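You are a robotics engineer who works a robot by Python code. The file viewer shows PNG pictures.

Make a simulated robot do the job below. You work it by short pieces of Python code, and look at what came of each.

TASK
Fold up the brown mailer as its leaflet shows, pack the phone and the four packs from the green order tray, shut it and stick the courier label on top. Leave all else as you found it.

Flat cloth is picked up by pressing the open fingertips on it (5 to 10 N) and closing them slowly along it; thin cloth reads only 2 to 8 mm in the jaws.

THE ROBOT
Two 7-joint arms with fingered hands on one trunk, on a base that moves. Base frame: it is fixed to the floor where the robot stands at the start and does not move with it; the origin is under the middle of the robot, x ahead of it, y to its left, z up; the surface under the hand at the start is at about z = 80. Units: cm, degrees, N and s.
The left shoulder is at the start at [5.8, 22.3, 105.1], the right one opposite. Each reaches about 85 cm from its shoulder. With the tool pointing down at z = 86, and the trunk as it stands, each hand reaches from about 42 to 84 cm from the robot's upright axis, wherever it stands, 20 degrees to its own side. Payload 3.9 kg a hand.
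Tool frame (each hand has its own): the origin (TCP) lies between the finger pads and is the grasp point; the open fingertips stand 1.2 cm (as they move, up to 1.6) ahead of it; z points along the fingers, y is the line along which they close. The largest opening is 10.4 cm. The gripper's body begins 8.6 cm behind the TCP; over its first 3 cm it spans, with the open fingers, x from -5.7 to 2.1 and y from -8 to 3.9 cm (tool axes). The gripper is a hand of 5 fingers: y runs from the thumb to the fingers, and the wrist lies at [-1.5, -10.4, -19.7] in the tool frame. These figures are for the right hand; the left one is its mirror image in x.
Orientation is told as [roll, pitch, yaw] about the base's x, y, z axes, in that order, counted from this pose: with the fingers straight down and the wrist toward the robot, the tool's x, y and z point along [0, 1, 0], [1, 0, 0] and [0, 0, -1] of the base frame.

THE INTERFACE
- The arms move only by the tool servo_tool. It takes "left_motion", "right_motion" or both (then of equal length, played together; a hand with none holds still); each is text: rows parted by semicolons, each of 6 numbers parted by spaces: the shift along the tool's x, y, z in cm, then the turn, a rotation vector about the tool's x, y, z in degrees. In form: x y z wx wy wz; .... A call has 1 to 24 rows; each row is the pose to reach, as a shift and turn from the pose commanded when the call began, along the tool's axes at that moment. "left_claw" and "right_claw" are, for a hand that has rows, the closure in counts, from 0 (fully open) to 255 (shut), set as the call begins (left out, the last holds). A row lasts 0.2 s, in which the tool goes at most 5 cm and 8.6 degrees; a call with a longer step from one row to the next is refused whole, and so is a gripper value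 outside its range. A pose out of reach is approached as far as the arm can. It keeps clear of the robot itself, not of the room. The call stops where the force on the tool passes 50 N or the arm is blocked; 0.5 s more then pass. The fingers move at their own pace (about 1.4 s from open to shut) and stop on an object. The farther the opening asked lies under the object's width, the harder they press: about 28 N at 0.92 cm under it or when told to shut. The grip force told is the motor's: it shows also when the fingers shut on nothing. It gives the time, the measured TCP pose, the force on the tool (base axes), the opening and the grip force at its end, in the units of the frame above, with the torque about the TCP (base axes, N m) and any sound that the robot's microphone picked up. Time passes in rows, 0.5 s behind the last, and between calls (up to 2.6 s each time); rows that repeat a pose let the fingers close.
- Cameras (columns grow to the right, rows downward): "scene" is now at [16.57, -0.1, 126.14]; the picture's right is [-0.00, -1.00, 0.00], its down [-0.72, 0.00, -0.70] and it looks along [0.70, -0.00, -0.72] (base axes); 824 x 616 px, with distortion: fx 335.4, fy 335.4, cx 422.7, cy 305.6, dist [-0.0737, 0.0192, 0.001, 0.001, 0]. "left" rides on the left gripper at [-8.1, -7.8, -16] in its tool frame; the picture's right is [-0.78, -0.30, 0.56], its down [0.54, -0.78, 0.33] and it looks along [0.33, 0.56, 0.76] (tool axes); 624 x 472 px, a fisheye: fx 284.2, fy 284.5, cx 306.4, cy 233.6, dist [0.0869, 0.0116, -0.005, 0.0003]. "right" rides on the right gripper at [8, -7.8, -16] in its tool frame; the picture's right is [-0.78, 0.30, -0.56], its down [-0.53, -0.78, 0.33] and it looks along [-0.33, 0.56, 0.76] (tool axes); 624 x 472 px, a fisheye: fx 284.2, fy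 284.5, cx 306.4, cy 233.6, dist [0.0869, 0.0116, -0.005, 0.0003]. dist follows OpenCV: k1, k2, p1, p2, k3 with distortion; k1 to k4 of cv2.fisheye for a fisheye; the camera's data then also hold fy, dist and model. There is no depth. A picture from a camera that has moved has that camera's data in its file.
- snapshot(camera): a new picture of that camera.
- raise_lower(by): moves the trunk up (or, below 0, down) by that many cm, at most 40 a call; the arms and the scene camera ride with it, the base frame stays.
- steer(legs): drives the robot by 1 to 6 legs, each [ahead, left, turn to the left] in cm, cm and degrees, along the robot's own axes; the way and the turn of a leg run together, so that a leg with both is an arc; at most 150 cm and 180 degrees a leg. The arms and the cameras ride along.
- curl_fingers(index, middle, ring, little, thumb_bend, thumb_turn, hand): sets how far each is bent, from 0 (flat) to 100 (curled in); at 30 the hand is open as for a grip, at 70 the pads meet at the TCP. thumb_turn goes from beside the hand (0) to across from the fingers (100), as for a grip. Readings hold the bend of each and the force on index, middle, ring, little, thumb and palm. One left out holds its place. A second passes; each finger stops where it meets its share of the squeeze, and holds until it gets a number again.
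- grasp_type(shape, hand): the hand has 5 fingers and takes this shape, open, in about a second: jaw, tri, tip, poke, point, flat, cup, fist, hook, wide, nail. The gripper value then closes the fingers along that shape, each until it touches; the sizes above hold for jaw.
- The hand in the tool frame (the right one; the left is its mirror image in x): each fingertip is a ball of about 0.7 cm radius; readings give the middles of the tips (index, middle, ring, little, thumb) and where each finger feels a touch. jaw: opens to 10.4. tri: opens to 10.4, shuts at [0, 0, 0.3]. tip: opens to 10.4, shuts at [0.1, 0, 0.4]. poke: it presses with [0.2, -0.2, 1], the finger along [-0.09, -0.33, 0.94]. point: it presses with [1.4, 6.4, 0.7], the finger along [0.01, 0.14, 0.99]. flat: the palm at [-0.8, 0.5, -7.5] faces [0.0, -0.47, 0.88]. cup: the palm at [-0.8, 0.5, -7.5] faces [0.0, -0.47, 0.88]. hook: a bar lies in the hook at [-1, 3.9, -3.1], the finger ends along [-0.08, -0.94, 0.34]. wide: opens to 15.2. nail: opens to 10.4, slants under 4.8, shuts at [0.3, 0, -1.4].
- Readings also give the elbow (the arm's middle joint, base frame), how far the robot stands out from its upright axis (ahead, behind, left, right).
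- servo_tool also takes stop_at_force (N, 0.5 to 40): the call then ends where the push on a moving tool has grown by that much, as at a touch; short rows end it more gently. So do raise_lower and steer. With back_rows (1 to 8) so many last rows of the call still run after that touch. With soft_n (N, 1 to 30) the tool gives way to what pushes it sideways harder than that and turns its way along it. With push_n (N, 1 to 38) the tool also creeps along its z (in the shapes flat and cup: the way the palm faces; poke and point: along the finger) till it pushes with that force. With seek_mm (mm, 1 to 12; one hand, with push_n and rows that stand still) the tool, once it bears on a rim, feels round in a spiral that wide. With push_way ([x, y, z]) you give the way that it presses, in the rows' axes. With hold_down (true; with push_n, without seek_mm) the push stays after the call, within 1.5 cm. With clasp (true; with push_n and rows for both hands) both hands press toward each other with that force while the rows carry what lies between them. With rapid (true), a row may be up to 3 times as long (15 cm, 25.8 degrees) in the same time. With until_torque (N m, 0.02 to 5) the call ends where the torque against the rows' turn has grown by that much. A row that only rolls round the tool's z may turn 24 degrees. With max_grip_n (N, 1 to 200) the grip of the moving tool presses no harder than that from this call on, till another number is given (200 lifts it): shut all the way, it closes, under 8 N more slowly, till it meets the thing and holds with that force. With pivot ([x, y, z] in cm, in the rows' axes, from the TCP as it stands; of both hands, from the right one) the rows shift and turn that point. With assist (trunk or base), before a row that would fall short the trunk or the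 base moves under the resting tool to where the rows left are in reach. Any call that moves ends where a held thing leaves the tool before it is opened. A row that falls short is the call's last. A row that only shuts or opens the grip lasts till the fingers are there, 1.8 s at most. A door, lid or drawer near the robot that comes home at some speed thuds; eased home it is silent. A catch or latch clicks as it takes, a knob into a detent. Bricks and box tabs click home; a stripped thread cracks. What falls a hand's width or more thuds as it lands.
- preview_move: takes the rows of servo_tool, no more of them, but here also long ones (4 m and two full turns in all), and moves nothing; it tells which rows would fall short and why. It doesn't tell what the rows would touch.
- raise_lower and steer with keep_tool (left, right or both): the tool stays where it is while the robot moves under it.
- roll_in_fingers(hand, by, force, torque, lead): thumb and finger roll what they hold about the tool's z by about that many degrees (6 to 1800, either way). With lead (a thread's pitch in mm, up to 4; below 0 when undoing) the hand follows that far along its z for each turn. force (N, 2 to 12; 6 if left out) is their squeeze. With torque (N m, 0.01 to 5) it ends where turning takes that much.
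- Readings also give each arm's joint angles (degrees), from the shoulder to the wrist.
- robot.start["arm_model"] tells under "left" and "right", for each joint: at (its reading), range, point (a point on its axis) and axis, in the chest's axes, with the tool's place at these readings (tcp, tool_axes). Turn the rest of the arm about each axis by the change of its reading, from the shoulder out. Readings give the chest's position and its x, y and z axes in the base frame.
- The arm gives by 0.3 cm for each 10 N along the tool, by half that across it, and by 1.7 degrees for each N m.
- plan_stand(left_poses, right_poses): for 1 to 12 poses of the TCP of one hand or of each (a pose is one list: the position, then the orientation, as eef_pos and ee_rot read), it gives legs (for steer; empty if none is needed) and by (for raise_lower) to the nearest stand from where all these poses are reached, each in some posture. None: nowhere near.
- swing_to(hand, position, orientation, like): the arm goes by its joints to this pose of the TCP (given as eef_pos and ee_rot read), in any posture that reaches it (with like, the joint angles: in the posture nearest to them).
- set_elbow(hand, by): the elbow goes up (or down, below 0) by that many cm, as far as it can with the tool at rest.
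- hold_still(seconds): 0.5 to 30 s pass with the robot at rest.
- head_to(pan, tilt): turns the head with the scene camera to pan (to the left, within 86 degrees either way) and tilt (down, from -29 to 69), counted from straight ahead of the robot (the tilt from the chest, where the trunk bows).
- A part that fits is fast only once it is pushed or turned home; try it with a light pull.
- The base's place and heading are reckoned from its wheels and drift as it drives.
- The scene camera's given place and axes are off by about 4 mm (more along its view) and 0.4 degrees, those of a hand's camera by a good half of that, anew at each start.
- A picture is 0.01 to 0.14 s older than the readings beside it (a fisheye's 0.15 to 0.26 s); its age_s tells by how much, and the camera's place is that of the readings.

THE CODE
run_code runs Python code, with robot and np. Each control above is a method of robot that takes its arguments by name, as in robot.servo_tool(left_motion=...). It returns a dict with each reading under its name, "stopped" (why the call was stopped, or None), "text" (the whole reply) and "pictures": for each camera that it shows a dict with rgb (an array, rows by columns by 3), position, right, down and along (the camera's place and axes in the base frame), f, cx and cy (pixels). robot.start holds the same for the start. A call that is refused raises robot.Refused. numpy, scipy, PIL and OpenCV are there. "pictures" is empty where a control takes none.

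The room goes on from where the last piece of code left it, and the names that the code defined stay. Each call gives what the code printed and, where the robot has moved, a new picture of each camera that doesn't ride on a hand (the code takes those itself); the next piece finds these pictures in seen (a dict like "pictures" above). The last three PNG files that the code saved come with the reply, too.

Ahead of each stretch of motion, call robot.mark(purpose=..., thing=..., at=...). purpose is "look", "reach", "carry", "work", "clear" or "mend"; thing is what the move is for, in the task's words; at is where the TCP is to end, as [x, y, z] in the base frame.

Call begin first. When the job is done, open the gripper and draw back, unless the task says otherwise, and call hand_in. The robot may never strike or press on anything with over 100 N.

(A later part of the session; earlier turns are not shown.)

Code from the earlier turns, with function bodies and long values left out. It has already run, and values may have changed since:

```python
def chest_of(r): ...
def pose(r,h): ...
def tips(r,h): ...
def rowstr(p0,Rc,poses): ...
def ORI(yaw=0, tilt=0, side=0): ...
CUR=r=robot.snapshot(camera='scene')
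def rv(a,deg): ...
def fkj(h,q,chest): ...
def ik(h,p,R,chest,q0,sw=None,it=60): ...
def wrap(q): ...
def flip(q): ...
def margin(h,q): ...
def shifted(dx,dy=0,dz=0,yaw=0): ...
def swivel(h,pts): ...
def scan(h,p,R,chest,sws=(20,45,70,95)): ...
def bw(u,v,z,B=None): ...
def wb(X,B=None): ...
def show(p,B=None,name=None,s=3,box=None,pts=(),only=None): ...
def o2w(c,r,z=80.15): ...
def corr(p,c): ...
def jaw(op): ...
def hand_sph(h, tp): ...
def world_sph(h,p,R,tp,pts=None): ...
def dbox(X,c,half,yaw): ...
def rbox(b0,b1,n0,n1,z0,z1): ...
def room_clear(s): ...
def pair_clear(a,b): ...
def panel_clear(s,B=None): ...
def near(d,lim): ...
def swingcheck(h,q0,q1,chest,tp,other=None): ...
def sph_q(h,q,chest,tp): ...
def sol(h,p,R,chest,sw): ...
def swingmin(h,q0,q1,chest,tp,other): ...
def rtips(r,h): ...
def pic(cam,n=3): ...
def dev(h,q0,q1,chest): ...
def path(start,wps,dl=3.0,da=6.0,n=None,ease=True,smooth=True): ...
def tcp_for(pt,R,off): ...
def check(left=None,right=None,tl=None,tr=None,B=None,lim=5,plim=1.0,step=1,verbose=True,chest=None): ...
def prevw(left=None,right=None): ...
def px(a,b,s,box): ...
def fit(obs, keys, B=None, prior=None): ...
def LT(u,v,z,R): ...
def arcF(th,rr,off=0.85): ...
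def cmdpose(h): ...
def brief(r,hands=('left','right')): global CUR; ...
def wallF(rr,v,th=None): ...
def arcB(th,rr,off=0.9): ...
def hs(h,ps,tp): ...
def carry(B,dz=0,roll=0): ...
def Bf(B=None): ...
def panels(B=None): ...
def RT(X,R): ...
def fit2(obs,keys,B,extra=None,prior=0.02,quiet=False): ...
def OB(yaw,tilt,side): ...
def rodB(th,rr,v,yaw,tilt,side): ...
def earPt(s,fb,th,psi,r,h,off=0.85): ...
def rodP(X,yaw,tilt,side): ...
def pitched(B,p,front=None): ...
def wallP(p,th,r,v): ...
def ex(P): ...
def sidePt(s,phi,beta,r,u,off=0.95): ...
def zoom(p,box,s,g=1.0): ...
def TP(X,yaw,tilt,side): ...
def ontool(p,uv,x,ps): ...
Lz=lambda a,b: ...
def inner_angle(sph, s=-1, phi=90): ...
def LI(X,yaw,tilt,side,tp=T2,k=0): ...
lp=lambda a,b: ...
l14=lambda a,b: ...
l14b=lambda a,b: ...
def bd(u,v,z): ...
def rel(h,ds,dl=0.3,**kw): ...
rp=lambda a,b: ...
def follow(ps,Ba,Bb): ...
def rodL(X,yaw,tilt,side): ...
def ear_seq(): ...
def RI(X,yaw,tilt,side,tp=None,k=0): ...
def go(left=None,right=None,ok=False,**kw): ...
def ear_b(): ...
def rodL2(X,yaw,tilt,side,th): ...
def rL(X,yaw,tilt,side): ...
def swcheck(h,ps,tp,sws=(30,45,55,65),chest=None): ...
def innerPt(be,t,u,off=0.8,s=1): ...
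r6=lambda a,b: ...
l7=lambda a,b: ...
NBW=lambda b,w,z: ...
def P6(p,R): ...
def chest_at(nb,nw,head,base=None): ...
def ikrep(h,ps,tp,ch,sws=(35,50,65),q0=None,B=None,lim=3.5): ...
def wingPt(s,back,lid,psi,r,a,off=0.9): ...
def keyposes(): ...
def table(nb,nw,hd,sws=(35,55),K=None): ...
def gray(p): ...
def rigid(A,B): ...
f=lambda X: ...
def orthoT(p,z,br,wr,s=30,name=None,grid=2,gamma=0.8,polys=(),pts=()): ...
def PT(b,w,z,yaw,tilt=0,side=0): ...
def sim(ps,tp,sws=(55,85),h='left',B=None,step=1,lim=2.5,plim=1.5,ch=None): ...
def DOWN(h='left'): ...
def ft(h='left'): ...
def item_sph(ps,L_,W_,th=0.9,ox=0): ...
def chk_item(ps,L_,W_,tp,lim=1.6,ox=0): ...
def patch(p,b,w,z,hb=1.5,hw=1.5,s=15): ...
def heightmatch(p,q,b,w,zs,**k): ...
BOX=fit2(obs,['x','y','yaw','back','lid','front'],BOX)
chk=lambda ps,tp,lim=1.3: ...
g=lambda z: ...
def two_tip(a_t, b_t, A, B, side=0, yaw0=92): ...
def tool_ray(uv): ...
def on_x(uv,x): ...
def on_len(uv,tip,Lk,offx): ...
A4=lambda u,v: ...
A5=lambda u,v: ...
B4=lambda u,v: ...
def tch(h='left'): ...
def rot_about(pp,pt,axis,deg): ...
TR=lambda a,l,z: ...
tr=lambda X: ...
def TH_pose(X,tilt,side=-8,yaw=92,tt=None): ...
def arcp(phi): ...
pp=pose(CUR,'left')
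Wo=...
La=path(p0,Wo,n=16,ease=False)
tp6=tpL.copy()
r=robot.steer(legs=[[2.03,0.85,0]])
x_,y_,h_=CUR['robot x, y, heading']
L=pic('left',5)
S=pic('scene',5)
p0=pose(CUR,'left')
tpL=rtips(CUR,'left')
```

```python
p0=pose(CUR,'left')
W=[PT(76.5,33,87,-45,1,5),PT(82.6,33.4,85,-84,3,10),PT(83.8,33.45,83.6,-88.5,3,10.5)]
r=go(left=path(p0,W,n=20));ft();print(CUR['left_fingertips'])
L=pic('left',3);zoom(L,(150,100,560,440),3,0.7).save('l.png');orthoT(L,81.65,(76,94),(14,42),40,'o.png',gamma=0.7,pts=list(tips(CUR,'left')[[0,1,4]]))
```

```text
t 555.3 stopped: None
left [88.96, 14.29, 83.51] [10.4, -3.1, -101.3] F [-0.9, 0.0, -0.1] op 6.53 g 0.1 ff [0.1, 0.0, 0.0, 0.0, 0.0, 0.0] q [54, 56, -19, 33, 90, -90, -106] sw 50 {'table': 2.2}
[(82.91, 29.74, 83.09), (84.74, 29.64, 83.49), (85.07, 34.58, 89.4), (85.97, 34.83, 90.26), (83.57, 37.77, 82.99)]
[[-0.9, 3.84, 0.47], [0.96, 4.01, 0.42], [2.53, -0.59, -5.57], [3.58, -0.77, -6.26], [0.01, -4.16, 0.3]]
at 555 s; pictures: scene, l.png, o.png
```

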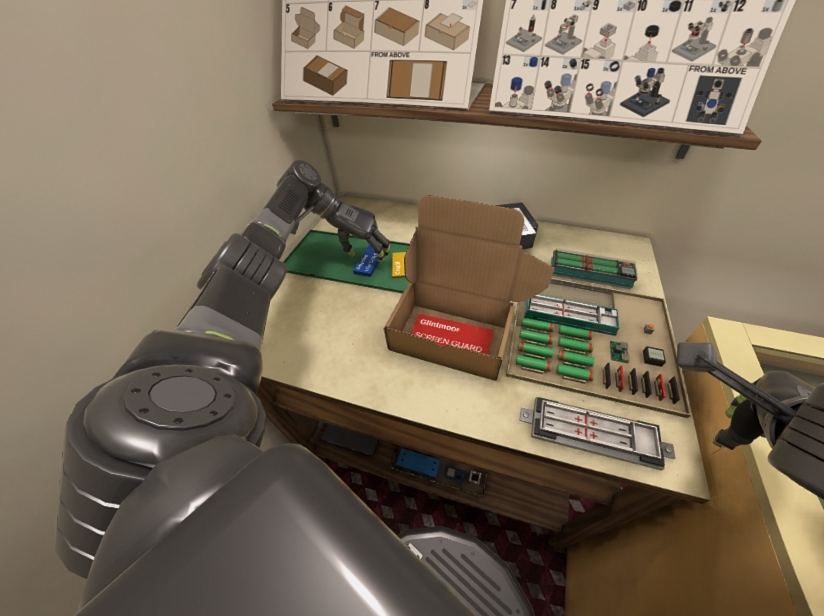

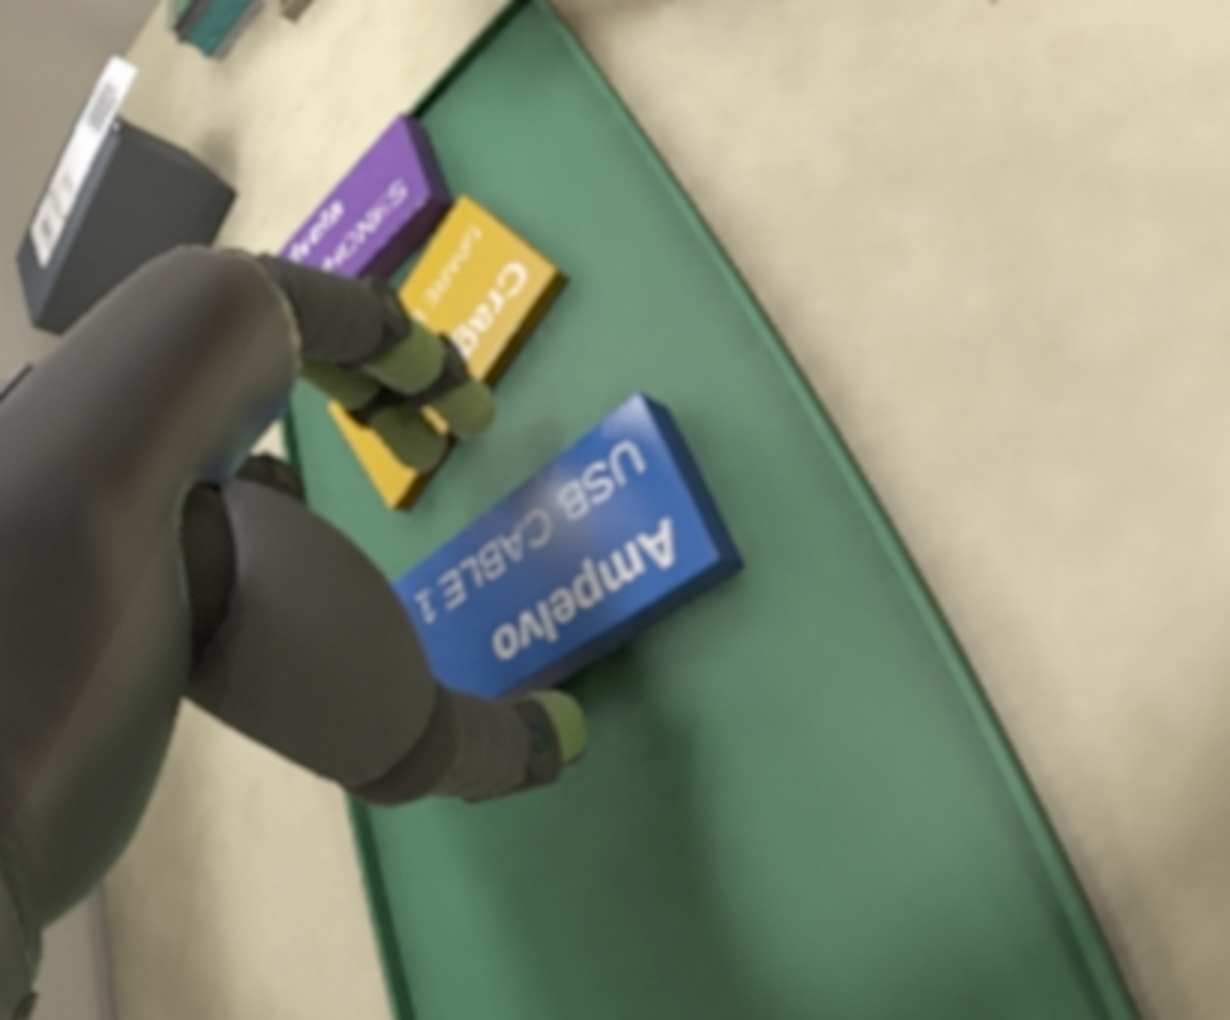

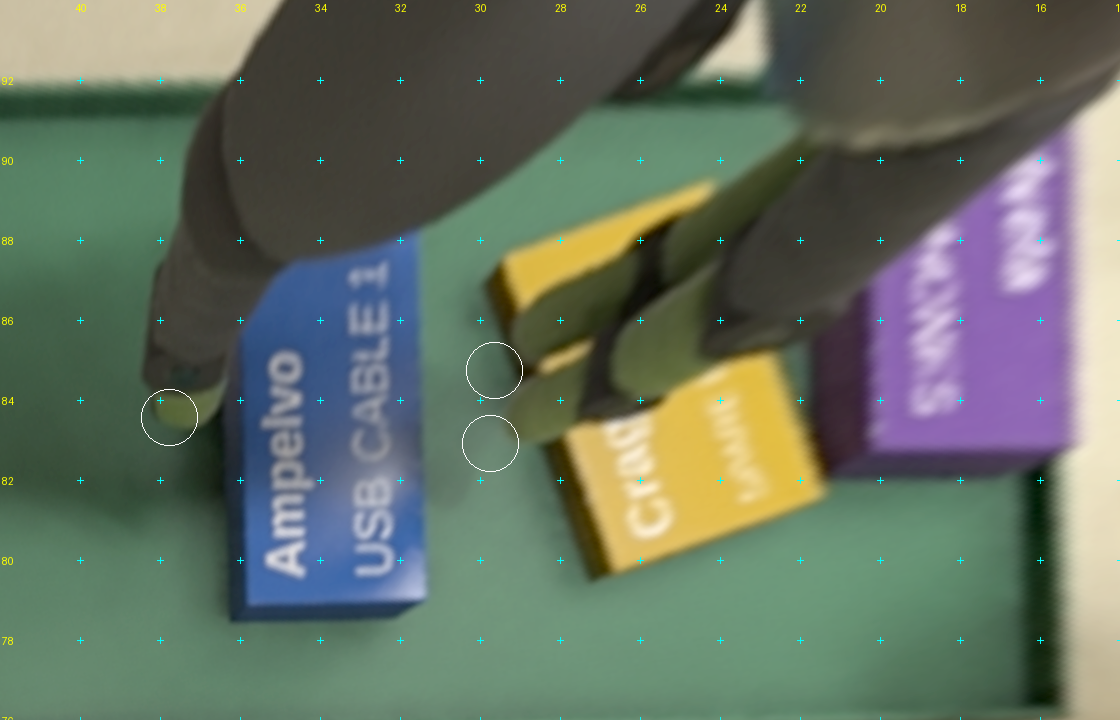

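```python
def grab(P,claw,mg=11,lift=(0.25,0.7,1.3,1.9,2.2),pre=0.9):
    r=go(left=path(pose(CUR,'left'),[(P[0]+[0,0,pre],P[1])],n=3))
    r=go(left=path(pose(CUR,'left'),[(P[0]-[0,0,0.6],P[1])],n=6,ease=False),stop_at_force=2.5);ft();tch()
    pp=pose(CUR,'left')
    r=go(left=[pp]*5,keep=True,prev=False,left_claw=claw,max_grip_n=mg);ft();tch()
    if CUR['left_finger forces'][4]>3:
        pp=pose(CUR,'left')
        return pp
pp=grab(PT(83.85,33.45,81.7,-88.5,3,10.5),165)
if pp:
    robot.mark(purpose='carry',thing='blue USB cable pack',at=bw(0,0,3).round(1).tolist())
    r=go(left=[(pp[0]+[0,0,z],pp[1]) for z in (0.25,0.7,1.3,1.9,2.2)],keep=True,prev=False,ok=True);ft();tch();print(CUR['left_fingertips'])
L=pic('left',2);zoom(L,(150,100,560,440),3,0.7).save('l.png')
```

```text
t 556.2 stopped: None
left [89.27, 13.86, 82.71] [10.4, -3.1, -101.3] F [-0.7, 0.4, -0.6] op 6.53 g 0.1 ff [0.0, 0.0, 0.0, 0.1, 0.1, 0.0] q [55, 55, -20, 30, 89, -89, -108] sw 49 {'table': 1.4}
t 557.8 stopped: stopped in row 6 (left hand): the force on the tool changed by as much as was asked; the commanded pose now lies on the row's line, as far along as the tool got
left [89.21, 14.14, 81.68] [10.4, -3.1, -101.3] F [0.0, 0.2, 0.2] op 6.53 g 0.1 ff [0.0, 0.0, 0.0, 0.0, 0.1, 0.1] q [55, 54, -20, 28, 89, -89, -109] sw 49 {'table': 0.4}
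[(83.19, 29.65, 81.26), (85.01, 29.55, 81.66), (85.35, 34.48, 87.57), (86.25, 34.73, 88.43), (83.85, 37.68, 81.16)]
t 559.5 stopped: None
left [89.21, 14.11, 81.68] [10.4, -3.1, -101.3] F [-0.09, -0.16, 0.14] op 3.99 g 10.2 ff [5.2, 5.2, 0.0, 0.0, 10.3, 0.0] q [55, 54, -20, 28, 89, -89, -109] sw 49 {'table': 0.4}
  > left_touch: [[-0.8, 2.12, 0.41], [0.86, 2.21, 0.44], -, -, [-0.06, -2.46, 0.33]]
[(83.27, 30.82, 81.25), (84.88, 30.94, 81.64), (85.14, 34.51, 88.48), (86.22, 34.65, 89.05), (83.83, 36.45, 81.16)]
0 touch (83.24, 31.34, 81.25) rel (-0.03, 0.52, -0.0) below horiz 0.1 F 5.2
1 touch (84.88, 31.31, 81.52) rel (-0.0, 0.37, -0.12) below horiz 17.9 F 5.2
4 touch (83.83, 35.94, 81.21) rel (-0.0, -0.51, 0.06) below horiz -6.2 F 10.3
t 560.8 stopped: None
left [89.12, 13.99, 83.88] [10.4, -3.1, -101.3] F [1.1, 0.1, -0.3] op 4.0 g 10.3 ff [4.5, 5.0, 0.0, 0.0, 9.7, 0.0] q [55, 56, -19, 33, 89, -90, -106] sw 49 {'table': 2.6}
  > left_touch: [[-0.84, 2.16, 0.4], [0.81, 2.12, 0.37], -, -, [-0.03, -2.44, 0.32]]
[(83.21, 30.68, 83.45), (84.82, 30.8, 83.84), (85.01, 34.24, 90.66), (86.19, 34.36, 91.41), (83.77, 36.32, 83.36)]
0 touch (83.14, 31.16, 83.45) rel (-0.07, 0.48, 0.0) below horiz -0.5 F 4.5
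1 touch (84.75, 31.26, 83.78) rel (-0.07, 0.47, -0.07) below horiz 8.0 F 5.0
4 touch (83.8, 35.79, 83.43) rel (0.03, -0.53, 0.07) below horiz -7.7 F 9.7
[[-0.79, 2.64, 0.44], [0.87, 2.59, 0.34], [2.41, -0.47, -6.49], [3.71, -0.52, -7.01], [-0.05, -2.97, 0.36]]
at 561 s; pictures: scene, l.png
```

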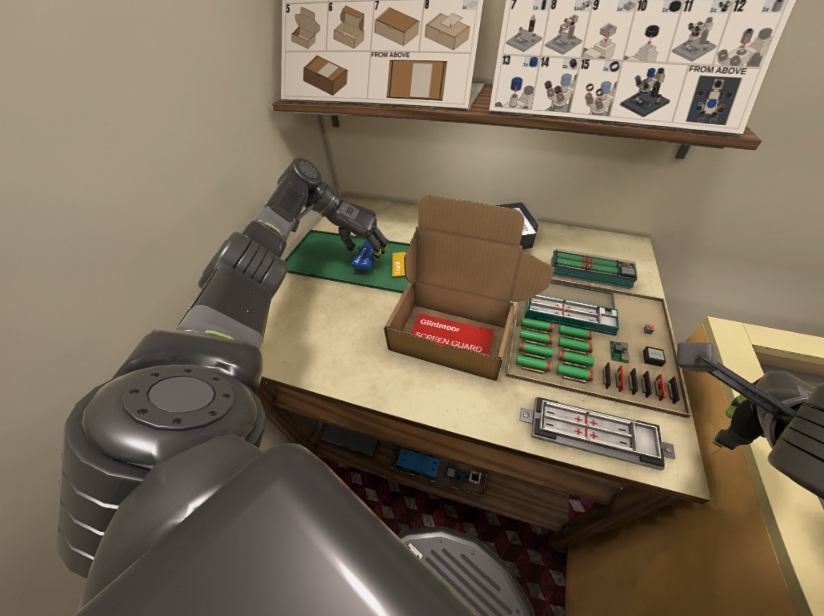

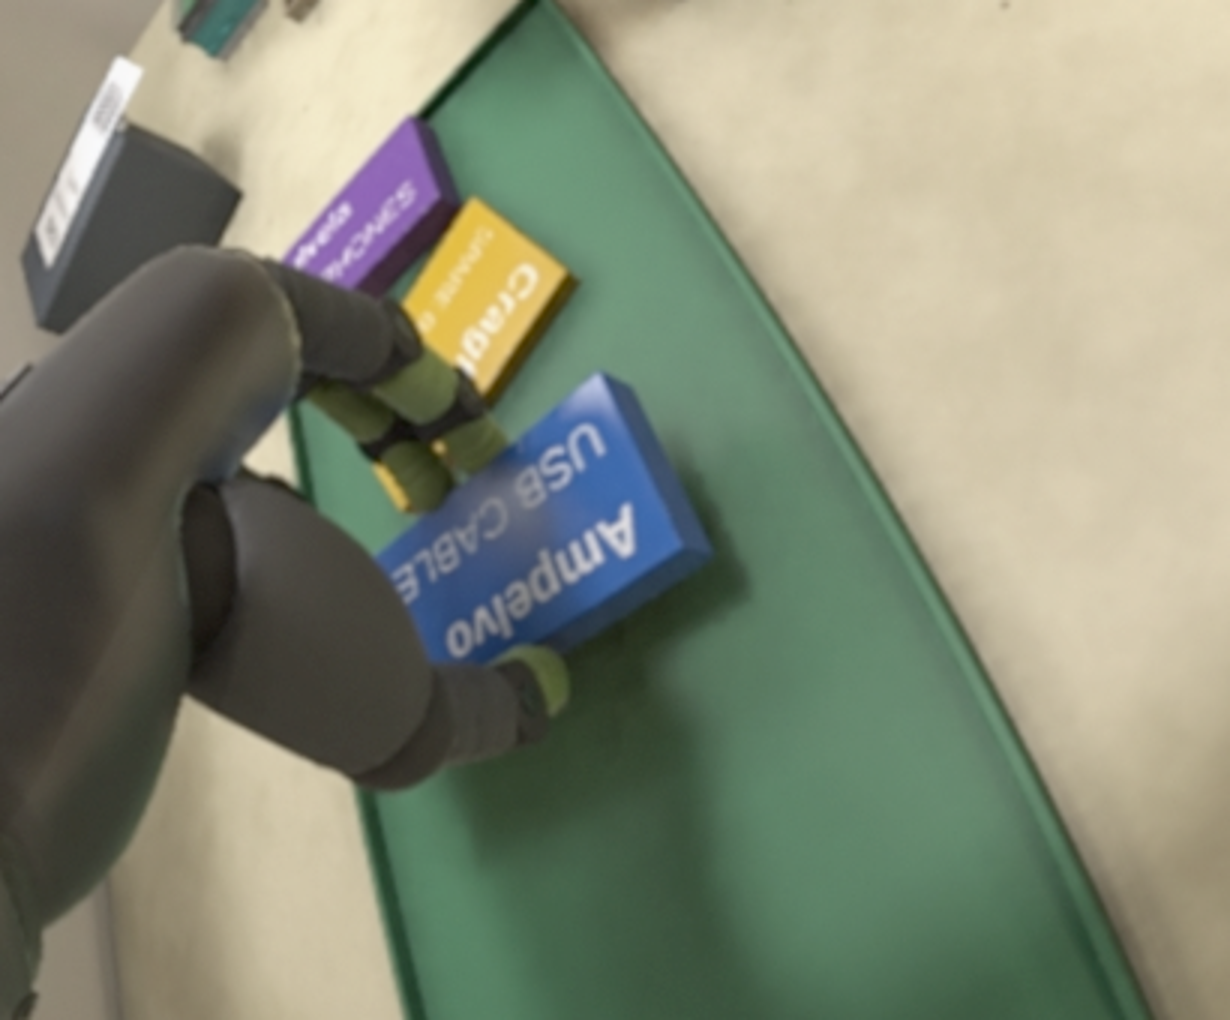

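```python
def item2(ps,Rg,L_,W_,th,off):
    # Rg: tool orientation at the grasp with yaw removed; off: (along, across, below) of the item's bottom middle from the TCP in level axes
    xs=np.linspace(-L_/2,L_/2,9);ys=np.linspace(-W_/2,W_/2,5)
    P=[(y,x,z) for z in (0,th) for x in xs for y in (ys[0],ys[-1])]+[(y,x,z) for z in (0,th) for x in (xs[0],xs[-1]) for y in ys]
    P=(np.array(P)+[off[1],off[0],-off[2]])@Rg@ps[1].T+ps[0];return np.c_[P,np.full(len(P),0.05)]
def chk2(ps,it,tp,lim=1.5):
    for i,p_ in enumerate(ps):
        a=near(panel_clear(item2(p_,*it),BOX),lim);b=near(panel_clear(hs('left',p_,tp),BOX),lim)
        if a or b: print(i,np.round(wb(p_[0]),1),'item',a,'hand',b)
IT=(ORI(0,3,10.5),10.5,4.5,1.35,(0.4,0,1.36))
p0=pose(CUR,'left');tpL=rtips(CUR,'left')
W1=[PT(78,33.5,86,-55,2,9),PT(70,31,88.5,-15,1,7),TP((-3.0,18,10.2),0,-1,6)]
W2=[TP((-4.4,13,10.3),0,-2,6),TP((-4.4,6.5,10.3),0,-2,6),TP((-2.6,1.5,10.2),0,0,8),TP((0.2,-0.4,8.5),0,2.5,10),TP((0.3,-0.4,4.6),0,3,10.5)]
La=path(p0,W1,n=17);Lb=path(La[-1],W2,n=20)
chk2(La+Lb,IT,tpL);sim(La+Lb,tpL,sws=(55,75),step=3,plim=0)
print(robot.preview_move(left_motion=rowstr(*p0,W1+W2))['text'][:250])
```

```text
23 [-4.6 10.7 10.3] item {'sL': (1.4, 9), 'pL': (1.4, 9)} hand {}
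24 [-4.7  9.1 10.3] item {'sL': (1.3, 11), 'pL': (1.3, 11), 'iL': (1.4, 11)} hand {'wingL': (1.3, 10)}
25 [-4.6  7.5 10.3] item {'sL': (1.3, 13), 'pL': (1.2, 13), 'iL': (1.3, 13)} hand {}
26 [-4.2  5.9 10.3] item {'sL': (1.2, 17), 'pL': (1.1, 15), 'iL': (1.1, 15)} hand {}
27 [-3.7  4.2 10.3] item {'pL': (1.1, 17), 'iL': (1.1, 17)} hand {}
0 (83.3, 33.5, 84.1) d61  | 55: J6:29  | 75: J6:36   [57, 64, -45, 40, 113, -79, -101]
3 (81.1, 33.8, 84.9) d56  | 55: J6:36  | 75: J6:46   [33, 71, -23, 61, 108, -69, -81]
6 (77.9, 33.5, 86.0) d50  | 55: J6:43  | 75: J6:56   [-3, 72, 11, 83, 94, -59, -51]
9 (74.2, 32.5, 87.2) d43  | 55: J4:42  | 75: J1:41 {'wallL': 2.2}  [-25, 69, 32, 102, 72, -56, -13]
12 (70.1, 31.0, 88.5) d36  | 55: J4:27  | 75: J4:27 {'wallL': 1.6}  [-34, 67, 40, 117, 55, -64, 20]
15 (65.4, 27.6, 89.8) d30  | 55: J4:14  | 75: J4:14 {'wallL': 1.5}  [-36, 67, 41, 130, 47, -76, 40]
18 (63.2, 24.8, 90.2) d27  | 55: J4:8  | 75: J4:8 {'wallL': 1.8}  [-31, 69, 35, 136, 45, -83, 50]
21 (62.3, 21.8, 90.3) d26  | 55: J4:5  | 75: J4:5   [-19, 71, 21, 139, 44, -88, 56]
24 (61.8, 17.6, 90.3) d25  | 55: J4:3  | 75: J4:3   [8, 72, -8, 141, 42, -94, 64]
27 (62.6, 12.6, 90.3) d26  | 55: J6:4  | 75: J4:6   [41, 68, -42, 138, 39, -100, 72]
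30 (64.7, 8.7, 89.8) d29  | 55: J6:3  | 75: J4:11   [55, 60, -58, 133, 35, -103, 75]
33 (66.3, 7.8, 87.5) d31  | 55: J6:7  | 75: J6:14   [54, 57, -62, 129, 29, -101, 75]
36 (66.3, 7.8, 84.6) d32  | 55: J6:11  | 75: J6:17   [50, 56, -62, 127, 24, -98, 75]
every row is in reach
left fingertips at the last pose, as now bent (base frame): [[68.8, -8.4, 84.1], [69.2, -6.8, 84.4], [65.9, -5.6, 91.3], [66.1, -4.5, 92.0], [63.6, -6.2, 84.0]]
at 561 s; pictures: scene
```

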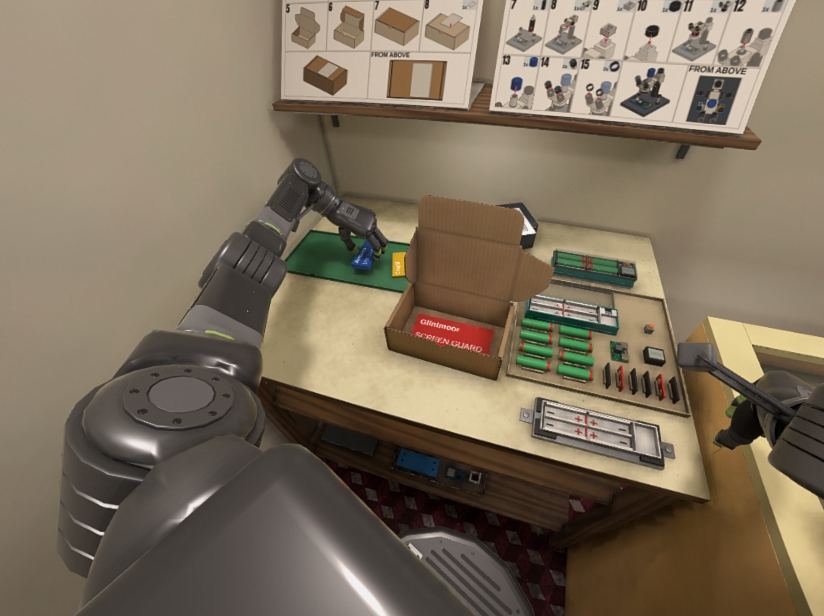

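```python
W1=[PT(78,33.5,86,-55,2,9),PT(70,31,88.5,-15,1,7),TP((-3.0,18,10.4),3,-1,6)]
W2=[TP((-4.3,13,10.6),5,-2,6),TP((-4.3,6.5,10.6),5,-2,6),TP((-2.6,1.5,10.4),2,0,8),TP((0.2,-0.4,8.5),0,2.5,10),TP((0.3,-0.4,4.6),0,3,10.5)]
La=path(p0,W1,n=17);Lb=path(La[-1],W2,n=22);chk2(La+Lb,IT,tpL,1.3)
r=go(left=La);assert CUR['left_finger forces'][4]>5
r=go(left=path(pose(CUR,'left'),W2,n=22));tch();print(np.round(wb(pose(CUR,'left')[0]),2))
L=pic('left',2);show(L,BOX,'l.png',2,only=['base'])
```

```text
t 565.4 stopped: None
left [68.05, 11.54, 90.31] [6.0, 0.7, -12.5] F [-0.2, 0.7, -0.5] op 4.0 g 10.4 ff [4.5, 5.0, 0.0, 0.0, 9.5, 0.1] q [-28, 65, 35, 135, 44, -86, 47] sw 71 {'wallL': 2.2}
  > left_touch: [[-0.79, 2.09, 0.38], [0.81, 2.13, 0.42], -, -, [0.04, -2.44, 0.28]]
t 570.9 stopped: None
left [66.53, -7.09, 84.46] [10.5, -2.9, -15.1] F [0.3, 0.2, -0.5] op 3.98 g 9.4 ff [4.4, 3.8, 0.1, 0.1, 8.3, 0.0] q [-60, 138, 32, 127, 42, -70, 117] sw 129 {}
  > left_touch: [[-0.77, 2.06, 0.43], [0.86, 2.19, 0.52], -, -, [0.02, -2.44, 0.34]]
0 touch (68.52, 7.05, 84.0) rel (-0.58, 0.04, -0.02) below horiz 1.6 F 4.4
1 touch (68.71, 8.66, 84.22) rel (-0.39, 0.04, -0.2) below horiz 26.9 F 3.8
4 touch (64.05, 7.99, 84.01) rel (0.58, -0.04, -0.04) below horiz 4.4 F 8.3
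[ 0.44 -0.43  4.46]
at 571 s; pictures: scene, l.png
```

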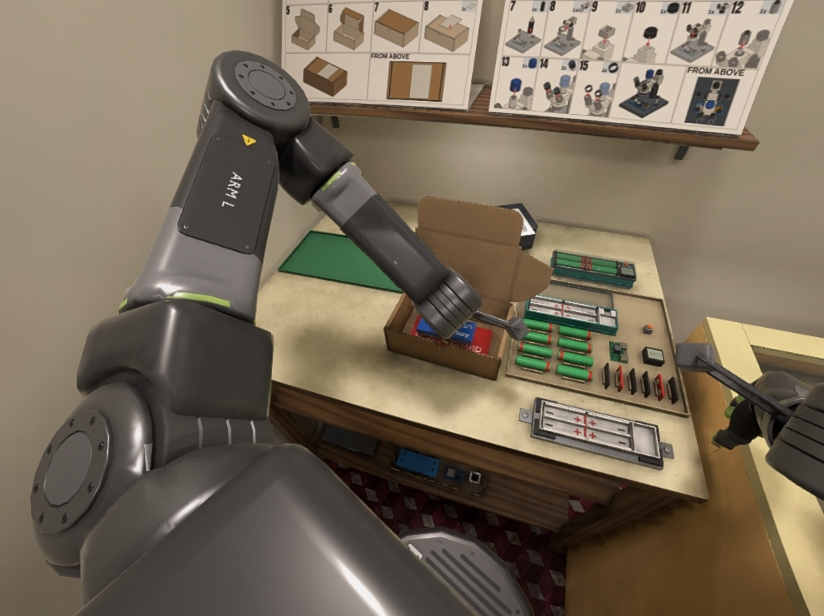

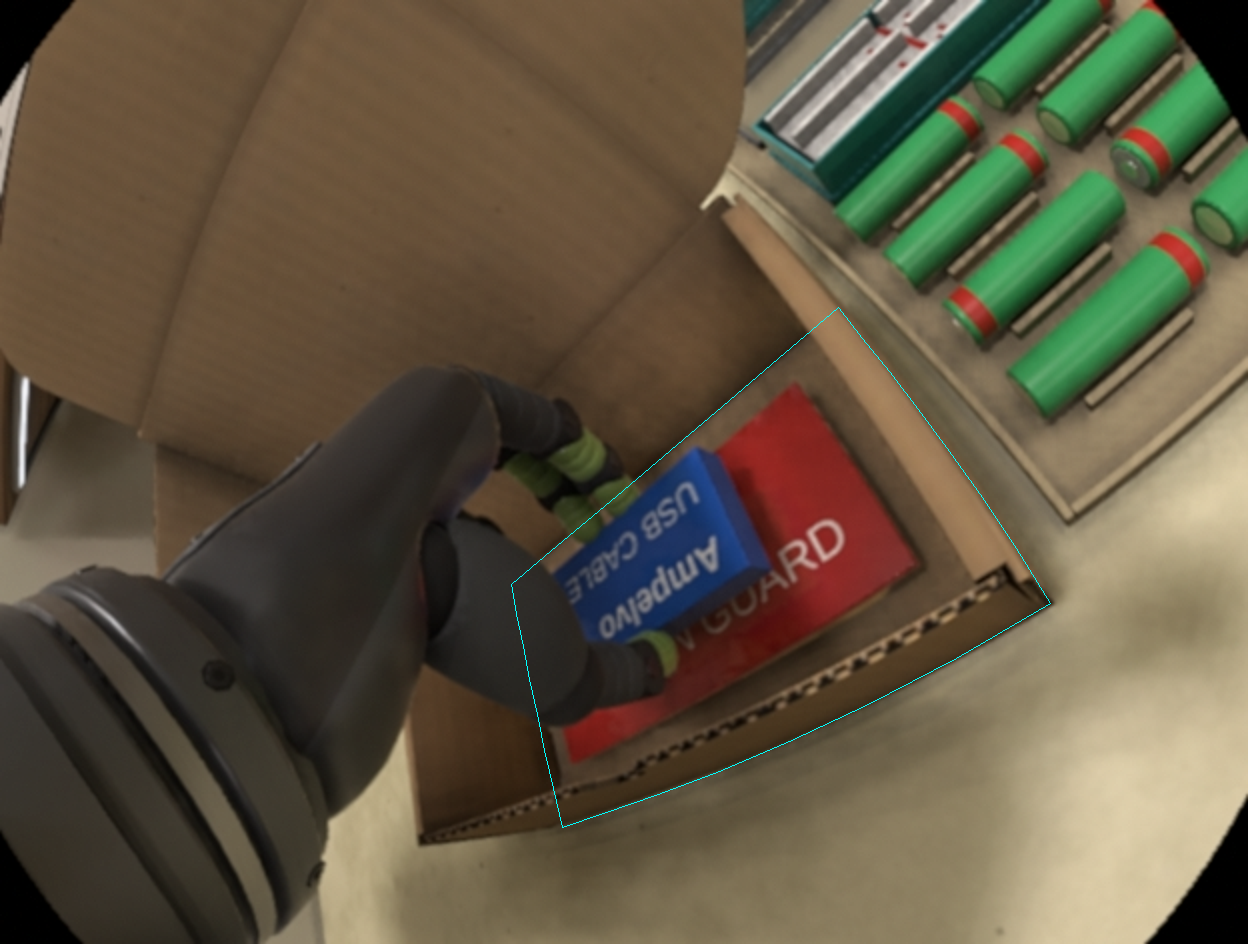

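```python
def setdown(P,zmax,claw,thing):
    r=go(left=path(pose(CUR,'left'),[P],n=9,ease=False),stop_at_force=2.5);print(np.round(wb(pose(CUR,'left')[0]),2));tch()
    pp=pose(CUR,'left');assert wb(pp[0])[2]<zmax
    robot.mark(purpose='clear',thing=thing,at=bw(0,0,10).round(1).tolist())
    r=go(left=[(pp[0]+[0,0,0.1],pp[1])]*2+[(pp[0]+[0,0,0.2],pp[1])],keep=True,prev=False,left_claw=claw,ok=True);tch()
setdown(TP((0.3,-0.4,2.2),0,3,10.5),3.3,112,'blue USB cable pack')
L=pic('left',2);show(L,BOX,'l.png',2,only=['base'])
p0=pose(CUR,'left');tpL=rtips(CUR,'left');print(tpL)
Wo=[TP((0.1,-0.3,7.8),0,1,8),TP((-1.8,1.0,9.9),2,0,5),TP((-4.6,6.5,9.9),5,-2,2),TP((-4.6,13,9.9),5,-2,0),PT(68,29,89,-10,0,0)]
Wy=[PT(77,29,87,-45,1,1),PT(83.8,25.6,84.5,-68,2,3),PT(84.9,24.9,83.2,-70,2,3)]
La=path(p0,Wo,n=20,ease=False);Lb=path(Wo[-1],Wy,n=14);chk(La+Lb,tpL,1.5);sim(Lb,tpL,sws=(55,75),step=3,plim=4)
print(robot.preview_move(left_motion=rowstr(*p0,Wo+Wy))['text'][:250])
```

```text
t 573.1 stopped: stopped in row 9 (left hand): the force on the tool changed by as much as was asked; the commanded pose now lies on the row's line, as far along as the tool got
left [66.47, -6.98, 83.11] [10.7, -3.0, -15.0] F [-0.6, 0.1, 1.6] op 3.92 g 10.3 ff [4.0, 4.7, 0.0, 0.1, 9.1, 0.1] q [-63, 138, 32, 126, 39, -70, 119] sw 130 {'table': 1.9}
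  > left_touch: [[-0.83, 2.01, 0.38], [0.79, 2.06, 0.41], -, -, [-0.05, -2.44, 0.26]]
[ 0.35 -0.34  3.11]
0 touch (68.39, 7.08, 82.69) rel (-0.63, -0.03, 0.02) below horiz -1.7 F 4.0
1 touch (68.48, 8.67, 82.96) rel (-0.51, 0.07, -0.03) below horiz 3.0 F 4.7
4 touch (63.96, 8.0, 82.72) rel (0.58, -0.12, 0.02) below horiz -2.1 F 9.1
t 574.2 stopped: None
left [66.33, -6.95, 83.2] [10.7, -2.9, -15.5] F [-0.5, -0.5, 0.5] op 5.74 g 0.1 ff [0.0, 0.0, 0.0, 0.0, 0.1, 0.1] q [-62, 138, 31, 126, 39, -70, 118] sw 130 {'table': 1.9}
[[ 0.91  3.58  0.38]
 [-0.83  3.68  0.37]
 [-2.44 -0.61 -5.95]
 [-3.74 -0.67 -6.69]
 [-0.14 -3.79  0.39]]
0 [ 0.2 -0.3  4.9] {'front': (1.3, 31)}
9 [-4.8  7.6  9.9] {'wingL': (1.2, 10)}
11 [-4.9 10.8  9.9] {'pL': (1.4, 0), 'iL': (1.4, 0)}
0 (68.7, 29.2, 88.9) d36  | 55: J4:26  | 75: J4:26 {'wallL': 1.6}  [-36, 67, 42, 118, 60, -64, 24]
3 (71.6, 29.4, 88.4) d40  | 55: J4:35  | 75: J4:35 {'wallL': 2.0}  [-28, 69, 35, 109, 70, -60, 5]
6 (75.9, 29.1, 87.3) d47  | 55: J6:41  | 75: J4:52   [-5, 73, 12, 92, 86, -59, -23]
9 (80.6, 27.6, 86.0) d53  | 55: J6:40  | 75: J6:52   [33, 71, -24, 73, 99, -63, -50]
12 (84.1, 25.5, 84.3) d57  | 55: J6:38  | 75: J6:48   [54, 63, -45, 56, 106, -67, -68]
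13 (84.9, 24.9, 83.2) d59  | 55: J6:39  | 75: J6:47   [57, 61, -49, 51, 107, -68, -72]
left hand would fall short: row 8 (row 8: joint 1 at its end (1 is at the shoulder); short by 0.7 cm and 1.0 degrees; another posture of the arm reaches the last pose; with assist the robot looks for a place from which the rows are in reach)
left fin
at 574 s; pictures: scene, l.png
```

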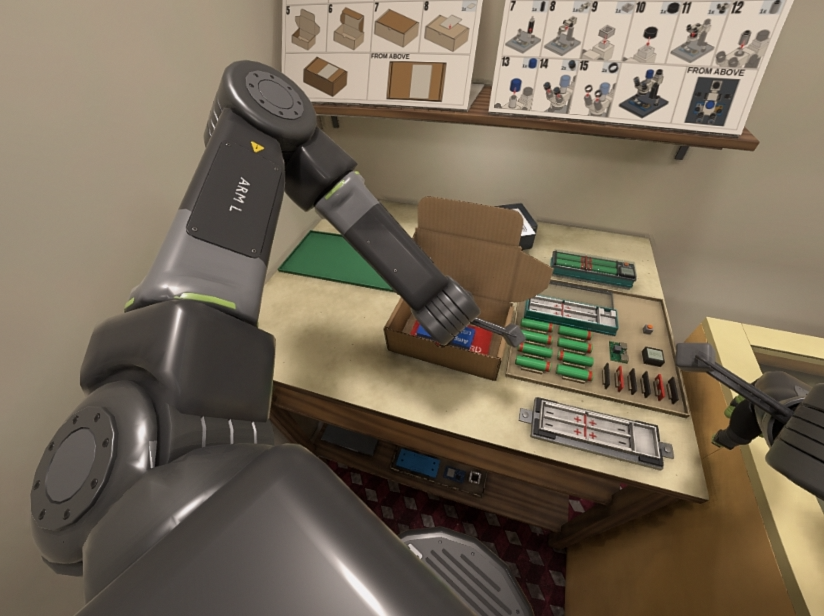

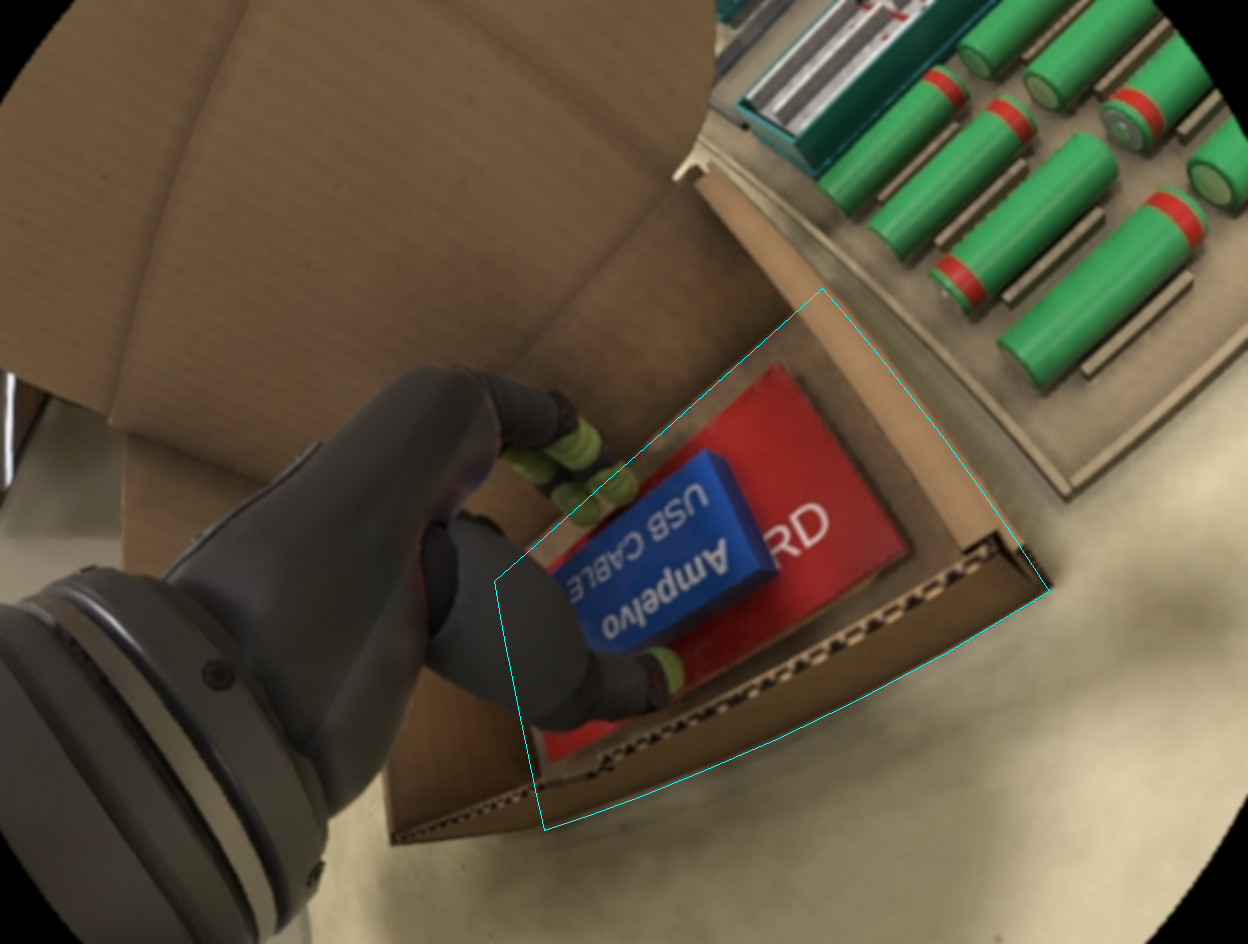

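```python
robot.mark(purpose='reach',thing='yellow spare battery pack',at=NBW(84.9,24.9,81.5).round(1).tolist())
r=go(left=La);print(CUR['left_elbow'],f(np.array(CUR['left_elbow'])))
p0=pose(CUR,'left');Lb=path(p0,Wy+[PT(85,24.9,81.5,-70,2,3)],n=16)
print(robot.preview_move(left_motion=rowstr(*p0,Lb))['text'][:250])
```

```text
t 579.4 stopped: None
left [72.77, 13.27, 88.93] [0.0, -0.3, -22.5] F [0.8, -0.9, 0.3] op 5.89 g 0.0 ff [0.0, 0.0, 0.0, 0.0, 0.0, 0.1] q [-31, 62, 40, 121, 56, -70, 26] sw 69 {'wallL': 2.3}
[42.02, 38.87, 102.38] (32.38, 47.21, 102.38)
every row is in reach
left fingertips at the last pose, as now bent (base frame): [[88.0, 1.7, 81.2], [89.6, 2.0, 81.3], [90.5, 6.6, 87.1], [91.5, 6.8, 87.9], [88.0, 9.2, 81.1]]
at 579 s; pictures: scene
```

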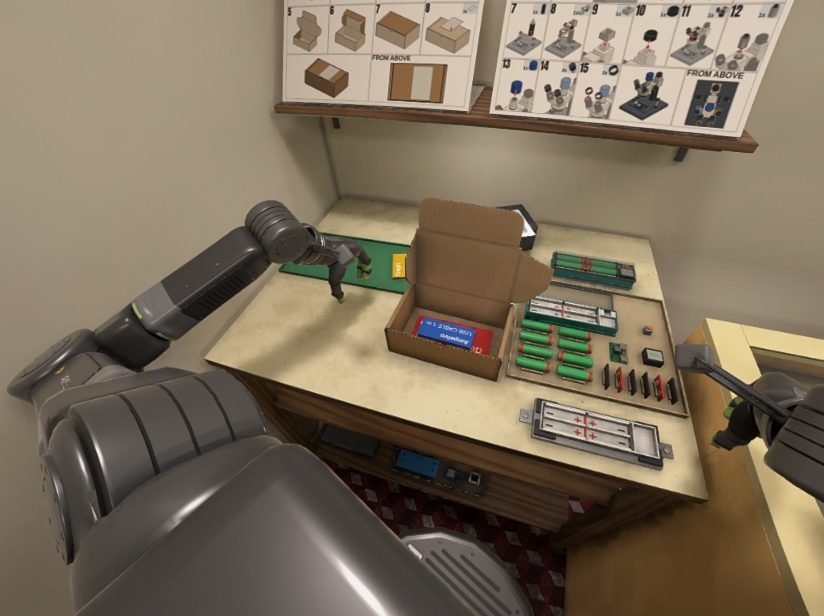

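```python
p0=pose(CUR,'left')
Wy=[PT(77,29,87,-45,1,0),PT(84,25.7,84.5,-68,2,0),PT(85.2,24.9,83.3,-70.2,2,0)]
r=go(left=path(p0,Wy,n=16),left_claw=90);ft();print(CUR['left_fingertips'])
L=pic('left',4);zoom(L,(150,100,560,440),3,0.7).save('l.png');orthoT(L,81.1,(76,95),(10,34),48,'o.png',gamma=0.7,pts=list(tips(CUR,'left')[[0,1,4]]));LY=L
```

```text
t 584.1 stopped: None
left [88.71, 5.44, 83.26] [-0.3, -2.0, -82.9] F [-0.3, 0.2, 0.1] op 6.74 g 0.0 ff [0.0, 0.1, 0.0, 0.1, 0.0, 0.1] q [52, 50, -19, 44, 84, -82, -73] sw 48 {'table': 2.2}
[(85.84, 20.89, 83.0), (87.54, 21.44, 83.02), (87.43, 26.68, 88.66), (88.44, 27.11, 89.41), (83.91, 28.92, 82.9)]
[[-0.89, 3.97, 0.4], [0.89, 4.03, 0.38], [2.54, -0.73, -5.44], [3.63, -0.77, -6.2], [0.02, -4.23, 0.21]]
at 584 s; pictures: scene, l.png, o.png
```

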